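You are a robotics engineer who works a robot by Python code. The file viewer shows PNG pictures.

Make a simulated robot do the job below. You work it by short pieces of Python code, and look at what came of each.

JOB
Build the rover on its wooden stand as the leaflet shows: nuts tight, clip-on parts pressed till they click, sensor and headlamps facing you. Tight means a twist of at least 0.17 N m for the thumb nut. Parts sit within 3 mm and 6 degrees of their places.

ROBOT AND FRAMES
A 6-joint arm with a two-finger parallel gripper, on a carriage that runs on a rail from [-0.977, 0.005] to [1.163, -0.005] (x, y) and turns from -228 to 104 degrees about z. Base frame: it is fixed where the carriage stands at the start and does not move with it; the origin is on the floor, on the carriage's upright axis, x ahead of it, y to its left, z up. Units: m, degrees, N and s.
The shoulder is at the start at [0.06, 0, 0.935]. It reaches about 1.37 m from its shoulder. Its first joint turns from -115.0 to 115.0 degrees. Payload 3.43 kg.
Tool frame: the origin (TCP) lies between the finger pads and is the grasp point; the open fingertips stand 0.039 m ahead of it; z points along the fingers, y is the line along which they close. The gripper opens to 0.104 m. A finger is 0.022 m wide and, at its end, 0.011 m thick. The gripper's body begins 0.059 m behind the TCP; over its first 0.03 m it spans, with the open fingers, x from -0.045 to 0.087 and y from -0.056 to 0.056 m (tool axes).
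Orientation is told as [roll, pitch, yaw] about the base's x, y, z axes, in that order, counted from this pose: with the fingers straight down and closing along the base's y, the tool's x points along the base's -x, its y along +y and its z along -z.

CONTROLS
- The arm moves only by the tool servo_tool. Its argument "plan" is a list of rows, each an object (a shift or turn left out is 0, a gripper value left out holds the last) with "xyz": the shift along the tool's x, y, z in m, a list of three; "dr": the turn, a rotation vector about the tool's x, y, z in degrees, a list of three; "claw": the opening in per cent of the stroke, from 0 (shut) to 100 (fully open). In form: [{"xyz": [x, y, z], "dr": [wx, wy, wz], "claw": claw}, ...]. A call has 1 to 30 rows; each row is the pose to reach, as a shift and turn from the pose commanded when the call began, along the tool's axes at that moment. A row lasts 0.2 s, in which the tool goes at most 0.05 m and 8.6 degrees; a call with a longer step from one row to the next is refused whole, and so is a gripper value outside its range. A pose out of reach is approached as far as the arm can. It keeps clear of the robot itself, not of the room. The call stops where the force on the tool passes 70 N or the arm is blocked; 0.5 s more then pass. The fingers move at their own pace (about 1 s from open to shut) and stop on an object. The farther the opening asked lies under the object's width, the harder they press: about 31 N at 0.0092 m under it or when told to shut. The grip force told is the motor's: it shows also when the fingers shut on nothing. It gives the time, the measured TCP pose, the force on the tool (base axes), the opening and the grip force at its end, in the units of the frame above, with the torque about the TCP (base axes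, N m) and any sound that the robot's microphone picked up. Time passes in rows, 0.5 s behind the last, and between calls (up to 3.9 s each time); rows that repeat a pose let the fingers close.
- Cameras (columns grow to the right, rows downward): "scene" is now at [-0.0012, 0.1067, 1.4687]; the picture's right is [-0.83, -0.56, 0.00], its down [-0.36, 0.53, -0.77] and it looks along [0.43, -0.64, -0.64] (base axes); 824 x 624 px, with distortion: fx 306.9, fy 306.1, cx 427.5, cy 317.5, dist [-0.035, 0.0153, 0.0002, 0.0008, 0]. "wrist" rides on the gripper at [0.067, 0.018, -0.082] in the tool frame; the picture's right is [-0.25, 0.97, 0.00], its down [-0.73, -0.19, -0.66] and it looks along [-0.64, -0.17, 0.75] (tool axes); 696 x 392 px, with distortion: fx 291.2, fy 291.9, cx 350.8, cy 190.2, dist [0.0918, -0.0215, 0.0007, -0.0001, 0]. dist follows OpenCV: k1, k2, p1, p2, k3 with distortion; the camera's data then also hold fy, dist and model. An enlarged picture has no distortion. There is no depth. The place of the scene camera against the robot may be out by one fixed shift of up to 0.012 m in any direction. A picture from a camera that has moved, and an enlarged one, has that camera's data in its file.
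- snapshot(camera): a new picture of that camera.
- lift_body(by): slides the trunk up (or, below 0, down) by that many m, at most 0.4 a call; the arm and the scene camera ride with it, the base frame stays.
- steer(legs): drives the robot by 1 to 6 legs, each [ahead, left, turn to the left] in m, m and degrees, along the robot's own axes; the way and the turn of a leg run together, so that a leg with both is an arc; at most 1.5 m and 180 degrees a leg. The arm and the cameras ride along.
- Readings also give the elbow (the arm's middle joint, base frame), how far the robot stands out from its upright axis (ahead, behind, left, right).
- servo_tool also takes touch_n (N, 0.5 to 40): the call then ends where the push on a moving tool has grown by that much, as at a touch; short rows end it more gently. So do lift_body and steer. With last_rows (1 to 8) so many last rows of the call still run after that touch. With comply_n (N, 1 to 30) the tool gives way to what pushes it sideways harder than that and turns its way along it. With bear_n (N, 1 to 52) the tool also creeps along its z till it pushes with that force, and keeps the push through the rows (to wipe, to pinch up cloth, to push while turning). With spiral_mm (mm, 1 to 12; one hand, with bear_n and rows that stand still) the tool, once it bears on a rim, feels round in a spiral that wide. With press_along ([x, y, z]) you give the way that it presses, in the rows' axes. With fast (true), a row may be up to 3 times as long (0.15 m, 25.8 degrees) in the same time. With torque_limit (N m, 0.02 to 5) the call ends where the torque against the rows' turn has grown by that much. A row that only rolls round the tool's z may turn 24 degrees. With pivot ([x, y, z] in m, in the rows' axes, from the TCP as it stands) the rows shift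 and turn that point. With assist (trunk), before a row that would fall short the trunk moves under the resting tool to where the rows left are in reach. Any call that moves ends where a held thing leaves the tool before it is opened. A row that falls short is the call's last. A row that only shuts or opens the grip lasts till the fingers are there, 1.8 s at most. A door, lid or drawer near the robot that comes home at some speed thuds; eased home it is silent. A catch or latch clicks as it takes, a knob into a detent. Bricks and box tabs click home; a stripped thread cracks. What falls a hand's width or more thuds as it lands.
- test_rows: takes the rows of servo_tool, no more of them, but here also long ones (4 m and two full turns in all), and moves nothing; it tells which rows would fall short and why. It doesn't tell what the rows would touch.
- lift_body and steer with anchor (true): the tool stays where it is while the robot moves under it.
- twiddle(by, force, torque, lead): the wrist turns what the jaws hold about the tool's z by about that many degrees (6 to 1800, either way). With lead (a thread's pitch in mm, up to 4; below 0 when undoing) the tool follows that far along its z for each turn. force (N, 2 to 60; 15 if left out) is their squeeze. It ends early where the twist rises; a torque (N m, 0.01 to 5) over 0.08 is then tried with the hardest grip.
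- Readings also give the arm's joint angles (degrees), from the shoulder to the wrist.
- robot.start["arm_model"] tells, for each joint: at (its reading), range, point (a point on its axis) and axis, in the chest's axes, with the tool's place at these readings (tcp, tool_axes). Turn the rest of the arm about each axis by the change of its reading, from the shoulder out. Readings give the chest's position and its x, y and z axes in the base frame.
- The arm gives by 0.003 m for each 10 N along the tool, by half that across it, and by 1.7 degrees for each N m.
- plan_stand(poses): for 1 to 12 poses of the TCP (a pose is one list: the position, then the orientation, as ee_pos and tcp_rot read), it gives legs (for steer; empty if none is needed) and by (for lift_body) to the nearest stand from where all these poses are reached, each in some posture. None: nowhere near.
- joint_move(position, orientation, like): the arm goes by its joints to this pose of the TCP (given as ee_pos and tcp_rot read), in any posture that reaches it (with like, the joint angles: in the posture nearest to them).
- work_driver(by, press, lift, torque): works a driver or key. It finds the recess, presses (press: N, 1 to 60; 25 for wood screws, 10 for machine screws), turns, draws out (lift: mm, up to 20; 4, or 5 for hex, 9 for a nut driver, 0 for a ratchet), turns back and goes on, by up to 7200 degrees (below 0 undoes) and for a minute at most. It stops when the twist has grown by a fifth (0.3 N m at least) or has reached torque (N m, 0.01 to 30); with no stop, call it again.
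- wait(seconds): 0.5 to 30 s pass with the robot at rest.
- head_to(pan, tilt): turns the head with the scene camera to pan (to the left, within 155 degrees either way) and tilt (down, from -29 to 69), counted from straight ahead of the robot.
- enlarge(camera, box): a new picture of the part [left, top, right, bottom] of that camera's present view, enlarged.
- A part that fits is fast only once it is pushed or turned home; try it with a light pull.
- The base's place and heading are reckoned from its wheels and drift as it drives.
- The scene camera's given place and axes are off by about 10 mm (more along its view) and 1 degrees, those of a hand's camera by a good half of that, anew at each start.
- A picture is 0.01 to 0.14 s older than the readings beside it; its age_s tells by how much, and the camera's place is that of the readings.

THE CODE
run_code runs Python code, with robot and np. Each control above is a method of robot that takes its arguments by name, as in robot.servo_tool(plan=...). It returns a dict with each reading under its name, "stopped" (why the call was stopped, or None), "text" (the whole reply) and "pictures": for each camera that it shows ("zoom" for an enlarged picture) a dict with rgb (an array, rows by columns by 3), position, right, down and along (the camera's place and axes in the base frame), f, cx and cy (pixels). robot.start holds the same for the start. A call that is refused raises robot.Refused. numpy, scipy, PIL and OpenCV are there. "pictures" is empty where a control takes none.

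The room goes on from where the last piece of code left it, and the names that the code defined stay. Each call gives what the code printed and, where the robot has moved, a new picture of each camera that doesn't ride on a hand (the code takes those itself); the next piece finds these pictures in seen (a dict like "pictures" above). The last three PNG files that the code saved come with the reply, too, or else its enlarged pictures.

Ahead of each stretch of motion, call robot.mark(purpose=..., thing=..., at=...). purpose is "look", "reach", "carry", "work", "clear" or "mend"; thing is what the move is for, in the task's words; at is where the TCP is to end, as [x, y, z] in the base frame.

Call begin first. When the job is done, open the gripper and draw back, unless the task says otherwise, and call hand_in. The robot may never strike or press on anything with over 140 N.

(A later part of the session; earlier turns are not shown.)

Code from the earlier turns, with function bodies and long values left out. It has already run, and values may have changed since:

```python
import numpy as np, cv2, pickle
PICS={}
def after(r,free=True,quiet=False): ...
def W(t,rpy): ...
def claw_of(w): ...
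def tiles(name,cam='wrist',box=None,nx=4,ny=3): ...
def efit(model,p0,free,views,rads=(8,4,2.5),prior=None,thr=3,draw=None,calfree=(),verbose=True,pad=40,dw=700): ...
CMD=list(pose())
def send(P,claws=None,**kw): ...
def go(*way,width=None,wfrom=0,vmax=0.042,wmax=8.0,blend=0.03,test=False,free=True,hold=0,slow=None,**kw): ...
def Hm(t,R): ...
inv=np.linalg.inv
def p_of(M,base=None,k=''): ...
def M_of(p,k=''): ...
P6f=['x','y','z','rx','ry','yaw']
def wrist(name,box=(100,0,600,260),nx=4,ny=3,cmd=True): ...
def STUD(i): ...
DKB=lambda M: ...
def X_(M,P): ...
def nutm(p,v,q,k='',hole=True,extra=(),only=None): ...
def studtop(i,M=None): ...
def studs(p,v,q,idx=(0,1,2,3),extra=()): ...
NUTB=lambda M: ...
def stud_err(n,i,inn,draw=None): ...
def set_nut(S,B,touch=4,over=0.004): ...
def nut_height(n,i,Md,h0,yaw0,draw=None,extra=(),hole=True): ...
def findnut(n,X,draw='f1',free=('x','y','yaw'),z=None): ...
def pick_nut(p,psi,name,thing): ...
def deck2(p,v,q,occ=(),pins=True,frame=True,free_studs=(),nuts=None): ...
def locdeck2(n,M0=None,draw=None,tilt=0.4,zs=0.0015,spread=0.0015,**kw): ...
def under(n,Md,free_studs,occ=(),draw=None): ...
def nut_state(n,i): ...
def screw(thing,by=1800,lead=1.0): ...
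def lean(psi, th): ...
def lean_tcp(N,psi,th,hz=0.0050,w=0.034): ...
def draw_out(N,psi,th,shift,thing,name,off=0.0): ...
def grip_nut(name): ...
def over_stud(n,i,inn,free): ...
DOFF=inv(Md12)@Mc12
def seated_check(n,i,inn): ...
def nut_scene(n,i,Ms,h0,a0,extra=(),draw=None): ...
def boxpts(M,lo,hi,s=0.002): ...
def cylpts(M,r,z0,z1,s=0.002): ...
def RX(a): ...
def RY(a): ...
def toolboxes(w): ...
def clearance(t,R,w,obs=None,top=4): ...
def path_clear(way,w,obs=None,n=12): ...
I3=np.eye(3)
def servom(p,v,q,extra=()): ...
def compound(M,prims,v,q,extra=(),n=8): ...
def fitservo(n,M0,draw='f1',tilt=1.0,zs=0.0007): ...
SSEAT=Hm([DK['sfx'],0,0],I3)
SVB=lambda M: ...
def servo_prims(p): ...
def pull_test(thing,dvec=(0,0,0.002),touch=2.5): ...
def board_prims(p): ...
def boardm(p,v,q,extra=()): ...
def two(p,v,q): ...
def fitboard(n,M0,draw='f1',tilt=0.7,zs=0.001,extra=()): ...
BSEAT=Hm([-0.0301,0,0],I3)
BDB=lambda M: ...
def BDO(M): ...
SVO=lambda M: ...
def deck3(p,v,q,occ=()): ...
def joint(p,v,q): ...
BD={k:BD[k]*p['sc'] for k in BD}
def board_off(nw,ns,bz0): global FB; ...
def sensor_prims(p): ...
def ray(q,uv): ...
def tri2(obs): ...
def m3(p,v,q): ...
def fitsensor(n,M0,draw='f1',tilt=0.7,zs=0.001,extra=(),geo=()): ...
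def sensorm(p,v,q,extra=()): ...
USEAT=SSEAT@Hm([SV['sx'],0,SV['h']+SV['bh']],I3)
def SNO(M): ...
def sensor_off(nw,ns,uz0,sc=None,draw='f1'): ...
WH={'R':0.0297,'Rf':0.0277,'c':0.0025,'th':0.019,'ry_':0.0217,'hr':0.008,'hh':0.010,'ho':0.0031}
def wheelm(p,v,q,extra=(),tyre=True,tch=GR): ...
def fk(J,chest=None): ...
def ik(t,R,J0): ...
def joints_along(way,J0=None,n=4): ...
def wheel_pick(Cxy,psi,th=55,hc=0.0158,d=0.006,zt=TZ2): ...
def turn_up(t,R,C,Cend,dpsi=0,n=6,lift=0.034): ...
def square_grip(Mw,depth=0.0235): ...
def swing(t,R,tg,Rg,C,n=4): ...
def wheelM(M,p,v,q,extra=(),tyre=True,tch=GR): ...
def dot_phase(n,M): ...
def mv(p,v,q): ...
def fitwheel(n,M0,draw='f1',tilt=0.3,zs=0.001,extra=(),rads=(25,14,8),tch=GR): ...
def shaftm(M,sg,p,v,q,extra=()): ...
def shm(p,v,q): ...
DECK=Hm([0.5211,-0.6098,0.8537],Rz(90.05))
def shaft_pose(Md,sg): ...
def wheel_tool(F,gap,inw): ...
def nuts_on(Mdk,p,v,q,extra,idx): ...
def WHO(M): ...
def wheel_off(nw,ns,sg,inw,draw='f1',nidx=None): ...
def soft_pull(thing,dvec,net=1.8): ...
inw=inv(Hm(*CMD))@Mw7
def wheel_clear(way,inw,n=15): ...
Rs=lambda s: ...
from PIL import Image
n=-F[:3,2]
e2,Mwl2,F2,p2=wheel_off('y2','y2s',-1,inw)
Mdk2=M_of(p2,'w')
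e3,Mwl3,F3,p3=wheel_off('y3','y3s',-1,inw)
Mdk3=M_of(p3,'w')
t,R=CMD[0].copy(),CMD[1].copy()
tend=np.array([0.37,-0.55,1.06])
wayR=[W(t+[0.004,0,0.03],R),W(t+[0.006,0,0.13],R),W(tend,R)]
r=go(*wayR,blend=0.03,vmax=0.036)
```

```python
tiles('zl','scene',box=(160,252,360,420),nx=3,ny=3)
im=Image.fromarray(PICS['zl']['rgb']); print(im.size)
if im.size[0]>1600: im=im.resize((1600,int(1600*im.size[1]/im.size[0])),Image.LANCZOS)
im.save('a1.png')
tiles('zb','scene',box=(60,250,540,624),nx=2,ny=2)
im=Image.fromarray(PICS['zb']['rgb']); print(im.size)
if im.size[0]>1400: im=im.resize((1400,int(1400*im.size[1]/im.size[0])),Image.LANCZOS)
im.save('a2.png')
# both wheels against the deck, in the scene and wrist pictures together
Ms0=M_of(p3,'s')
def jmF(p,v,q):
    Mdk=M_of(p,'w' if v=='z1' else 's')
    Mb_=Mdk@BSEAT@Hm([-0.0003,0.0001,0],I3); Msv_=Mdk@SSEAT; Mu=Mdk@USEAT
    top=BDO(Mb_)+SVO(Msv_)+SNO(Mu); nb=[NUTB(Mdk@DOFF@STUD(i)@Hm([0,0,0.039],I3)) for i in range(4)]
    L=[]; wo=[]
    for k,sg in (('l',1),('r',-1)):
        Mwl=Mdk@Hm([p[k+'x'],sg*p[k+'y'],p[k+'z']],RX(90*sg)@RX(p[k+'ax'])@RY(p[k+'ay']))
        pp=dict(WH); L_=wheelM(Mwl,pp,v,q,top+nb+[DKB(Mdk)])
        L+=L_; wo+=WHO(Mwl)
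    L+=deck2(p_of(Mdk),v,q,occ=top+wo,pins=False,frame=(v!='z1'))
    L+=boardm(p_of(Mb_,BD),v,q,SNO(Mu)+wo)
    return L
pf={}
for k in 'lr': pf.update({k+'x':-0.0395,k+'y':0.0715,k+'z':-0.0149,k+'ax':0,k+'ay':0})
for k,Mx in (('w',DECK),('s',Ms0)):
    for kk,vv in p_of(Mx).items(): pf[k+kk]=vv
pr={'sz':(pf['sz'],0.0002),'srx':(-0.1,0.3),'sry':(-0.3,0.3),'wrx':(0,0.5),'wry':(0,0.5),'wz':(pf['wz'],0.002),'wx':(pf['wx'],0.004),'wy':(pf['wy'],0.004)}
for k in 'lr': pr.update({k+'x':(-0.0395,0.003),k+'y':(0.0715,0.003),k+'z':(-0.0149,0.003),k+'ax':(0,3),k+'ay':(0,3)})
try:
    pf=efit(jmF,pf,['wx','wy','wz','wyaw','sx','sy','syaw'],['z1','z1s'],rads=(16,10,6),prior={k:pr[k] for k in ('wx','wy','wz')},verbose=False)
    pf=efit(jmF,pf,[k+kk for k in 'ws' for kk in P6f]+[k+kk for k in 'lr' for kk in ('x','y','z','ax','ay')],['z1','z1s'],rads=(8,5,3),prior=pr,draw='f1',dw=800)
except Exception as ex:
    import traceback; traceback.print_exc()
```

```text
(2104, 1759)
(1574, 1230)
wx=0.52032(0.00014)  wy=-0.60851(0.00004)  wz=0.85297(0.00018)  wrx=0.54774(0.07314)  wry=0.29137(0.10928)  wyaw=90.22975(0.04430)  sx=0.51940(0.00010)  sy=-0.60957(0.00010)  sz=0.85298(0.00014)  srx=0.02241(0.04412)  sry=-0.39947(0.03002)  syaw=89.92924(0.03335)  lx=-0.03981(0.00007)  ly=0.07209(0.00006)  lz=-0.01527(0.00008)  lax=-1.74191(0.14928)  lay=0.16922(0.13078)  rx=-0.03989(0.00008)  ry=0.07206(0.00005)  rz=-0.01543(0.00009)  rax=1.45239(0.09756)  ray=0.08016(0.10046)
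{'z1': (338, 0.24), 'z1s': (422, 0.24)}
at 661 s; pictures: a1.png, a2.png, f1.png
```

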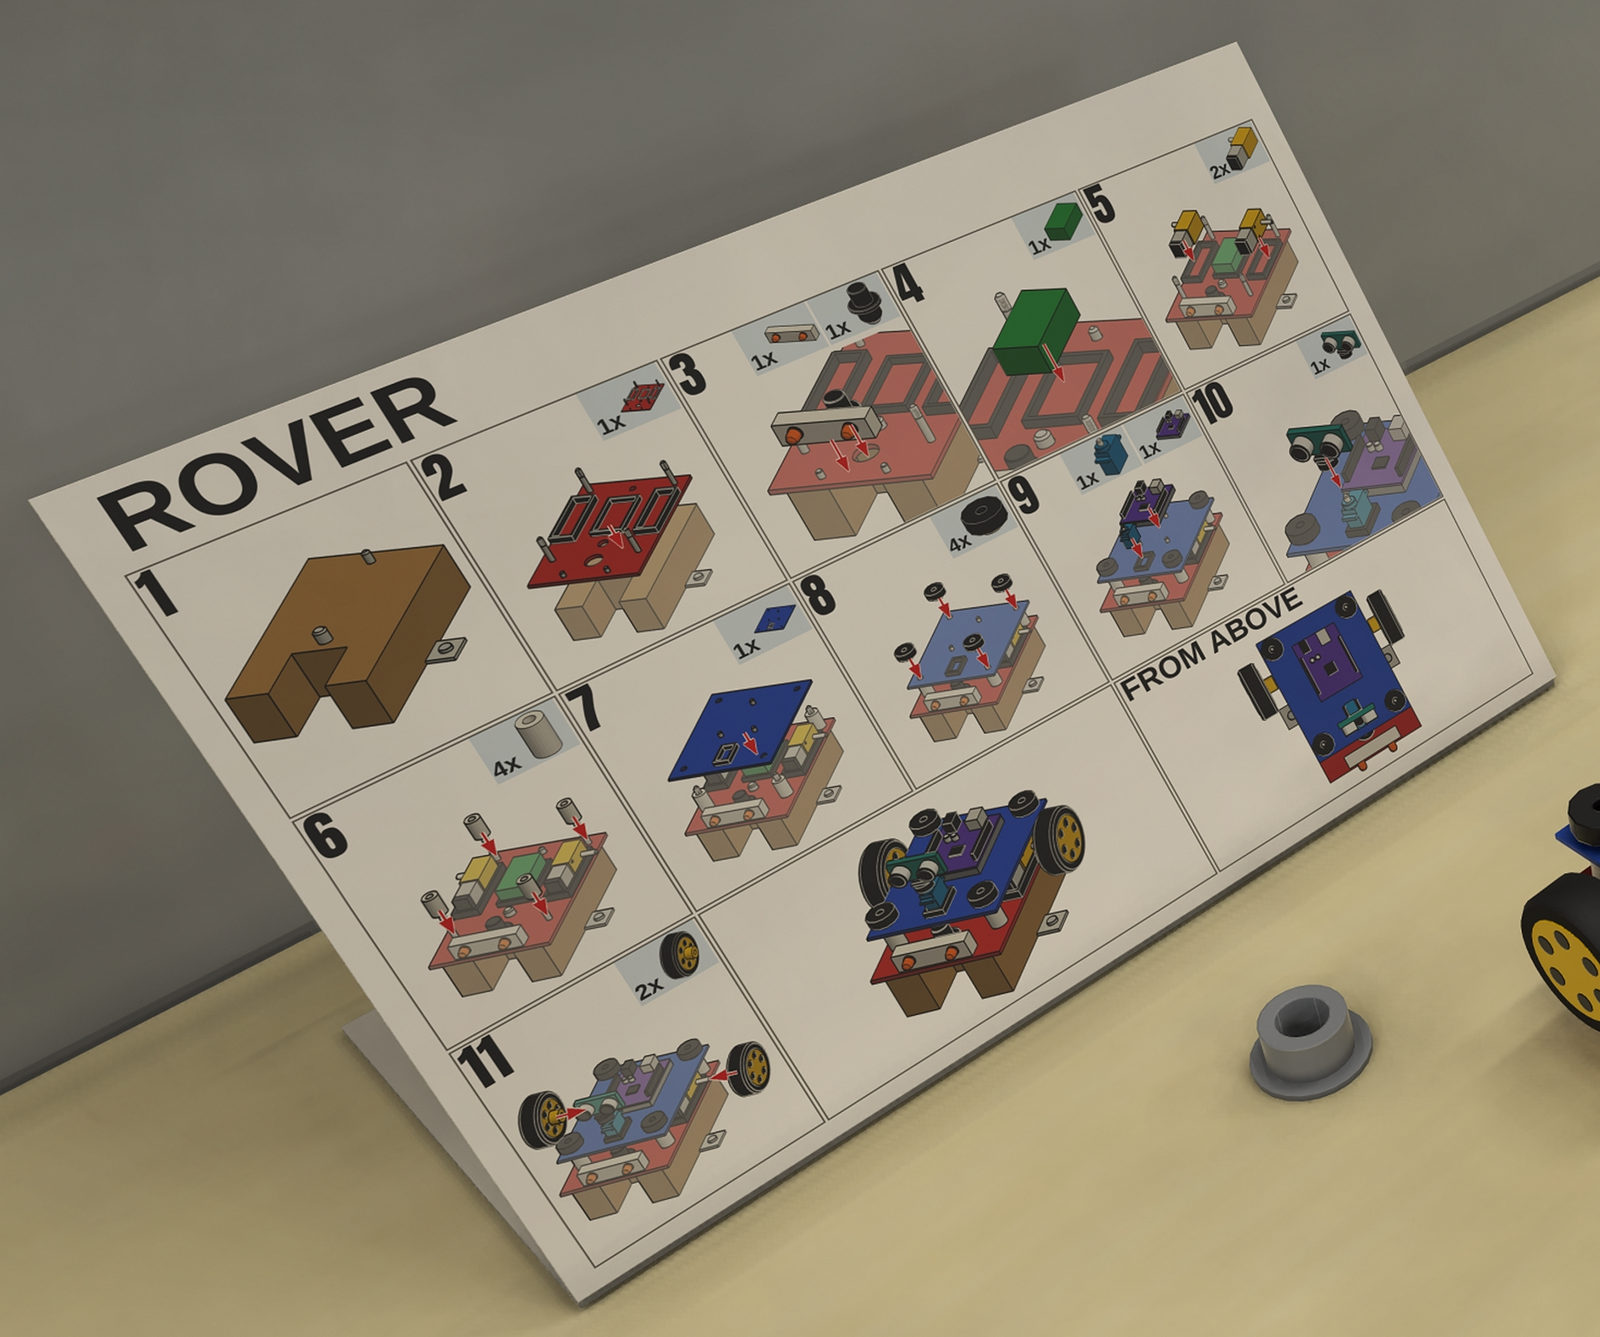

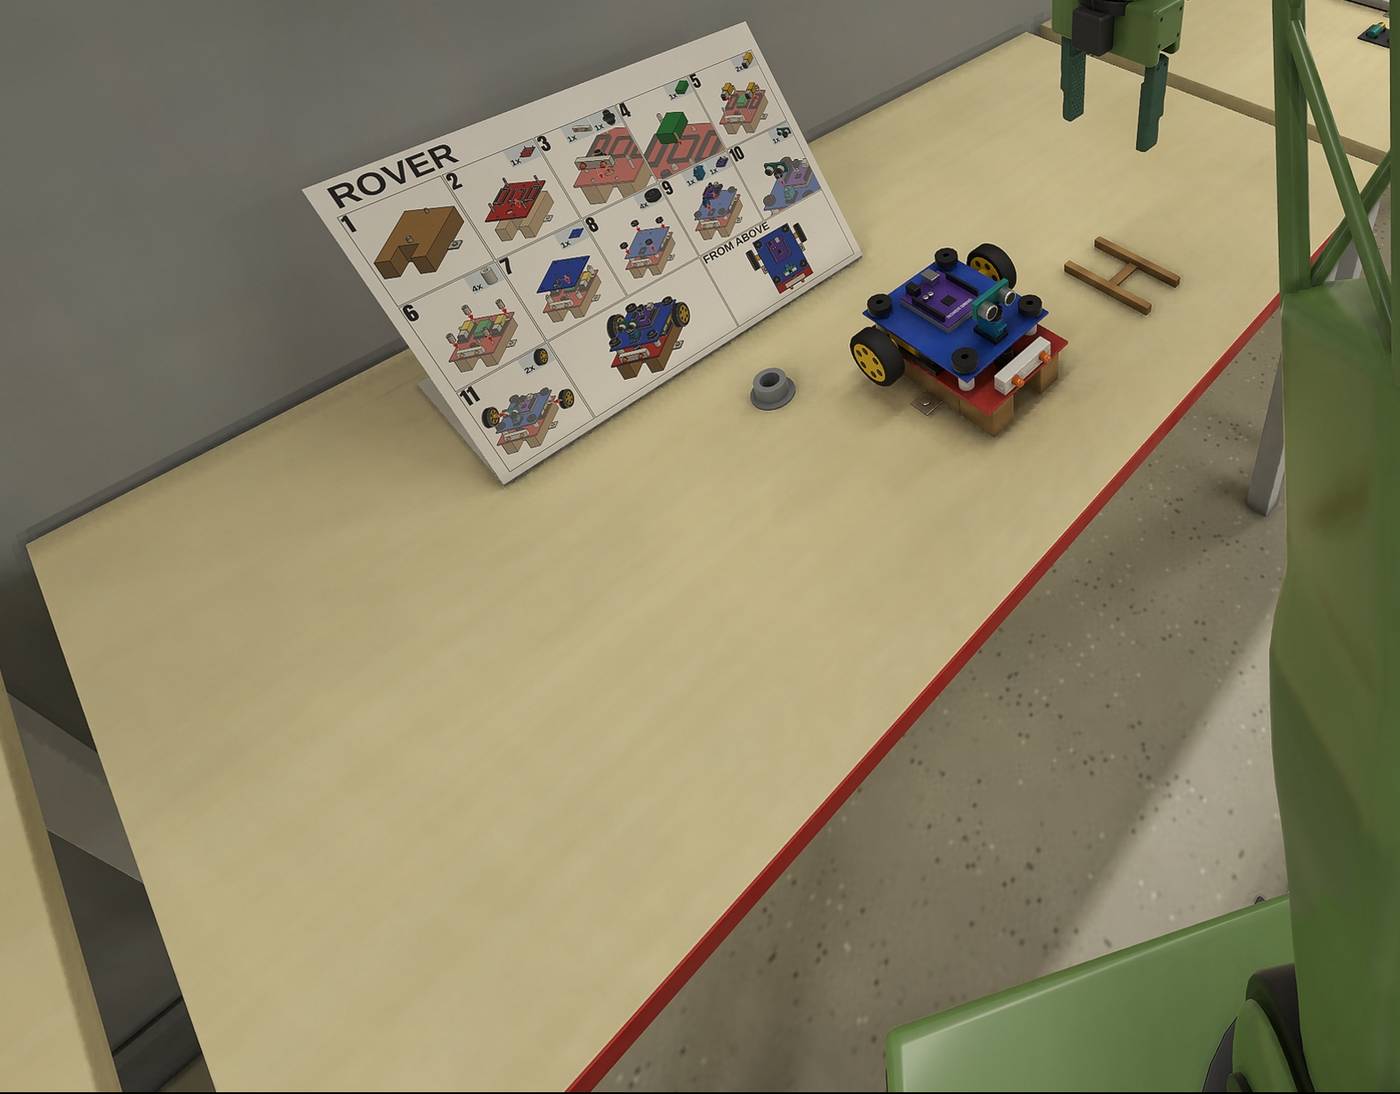

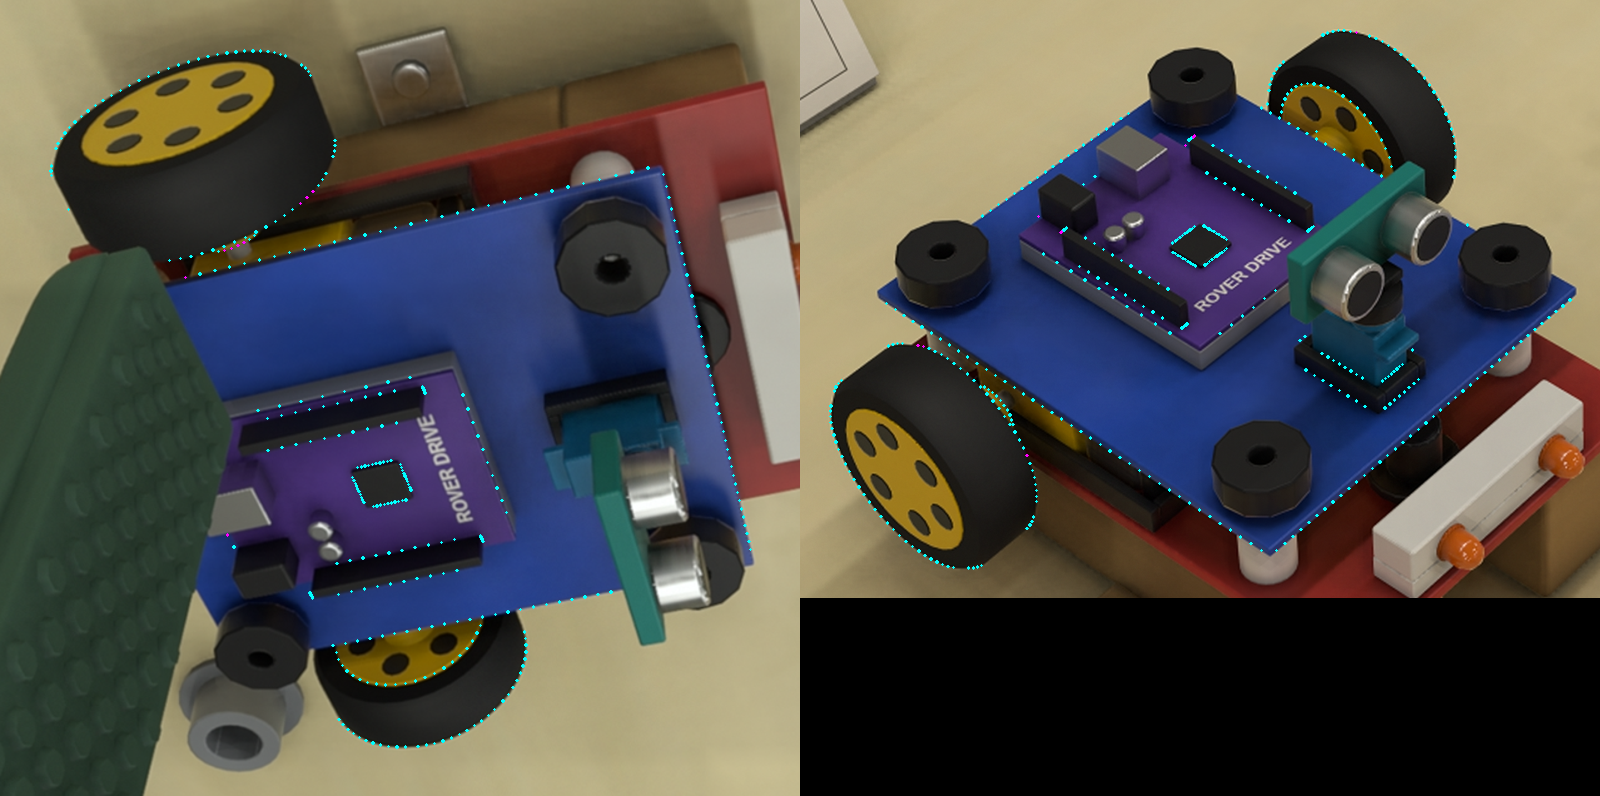

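Request:
hand_in()

```text
Handed in.
```

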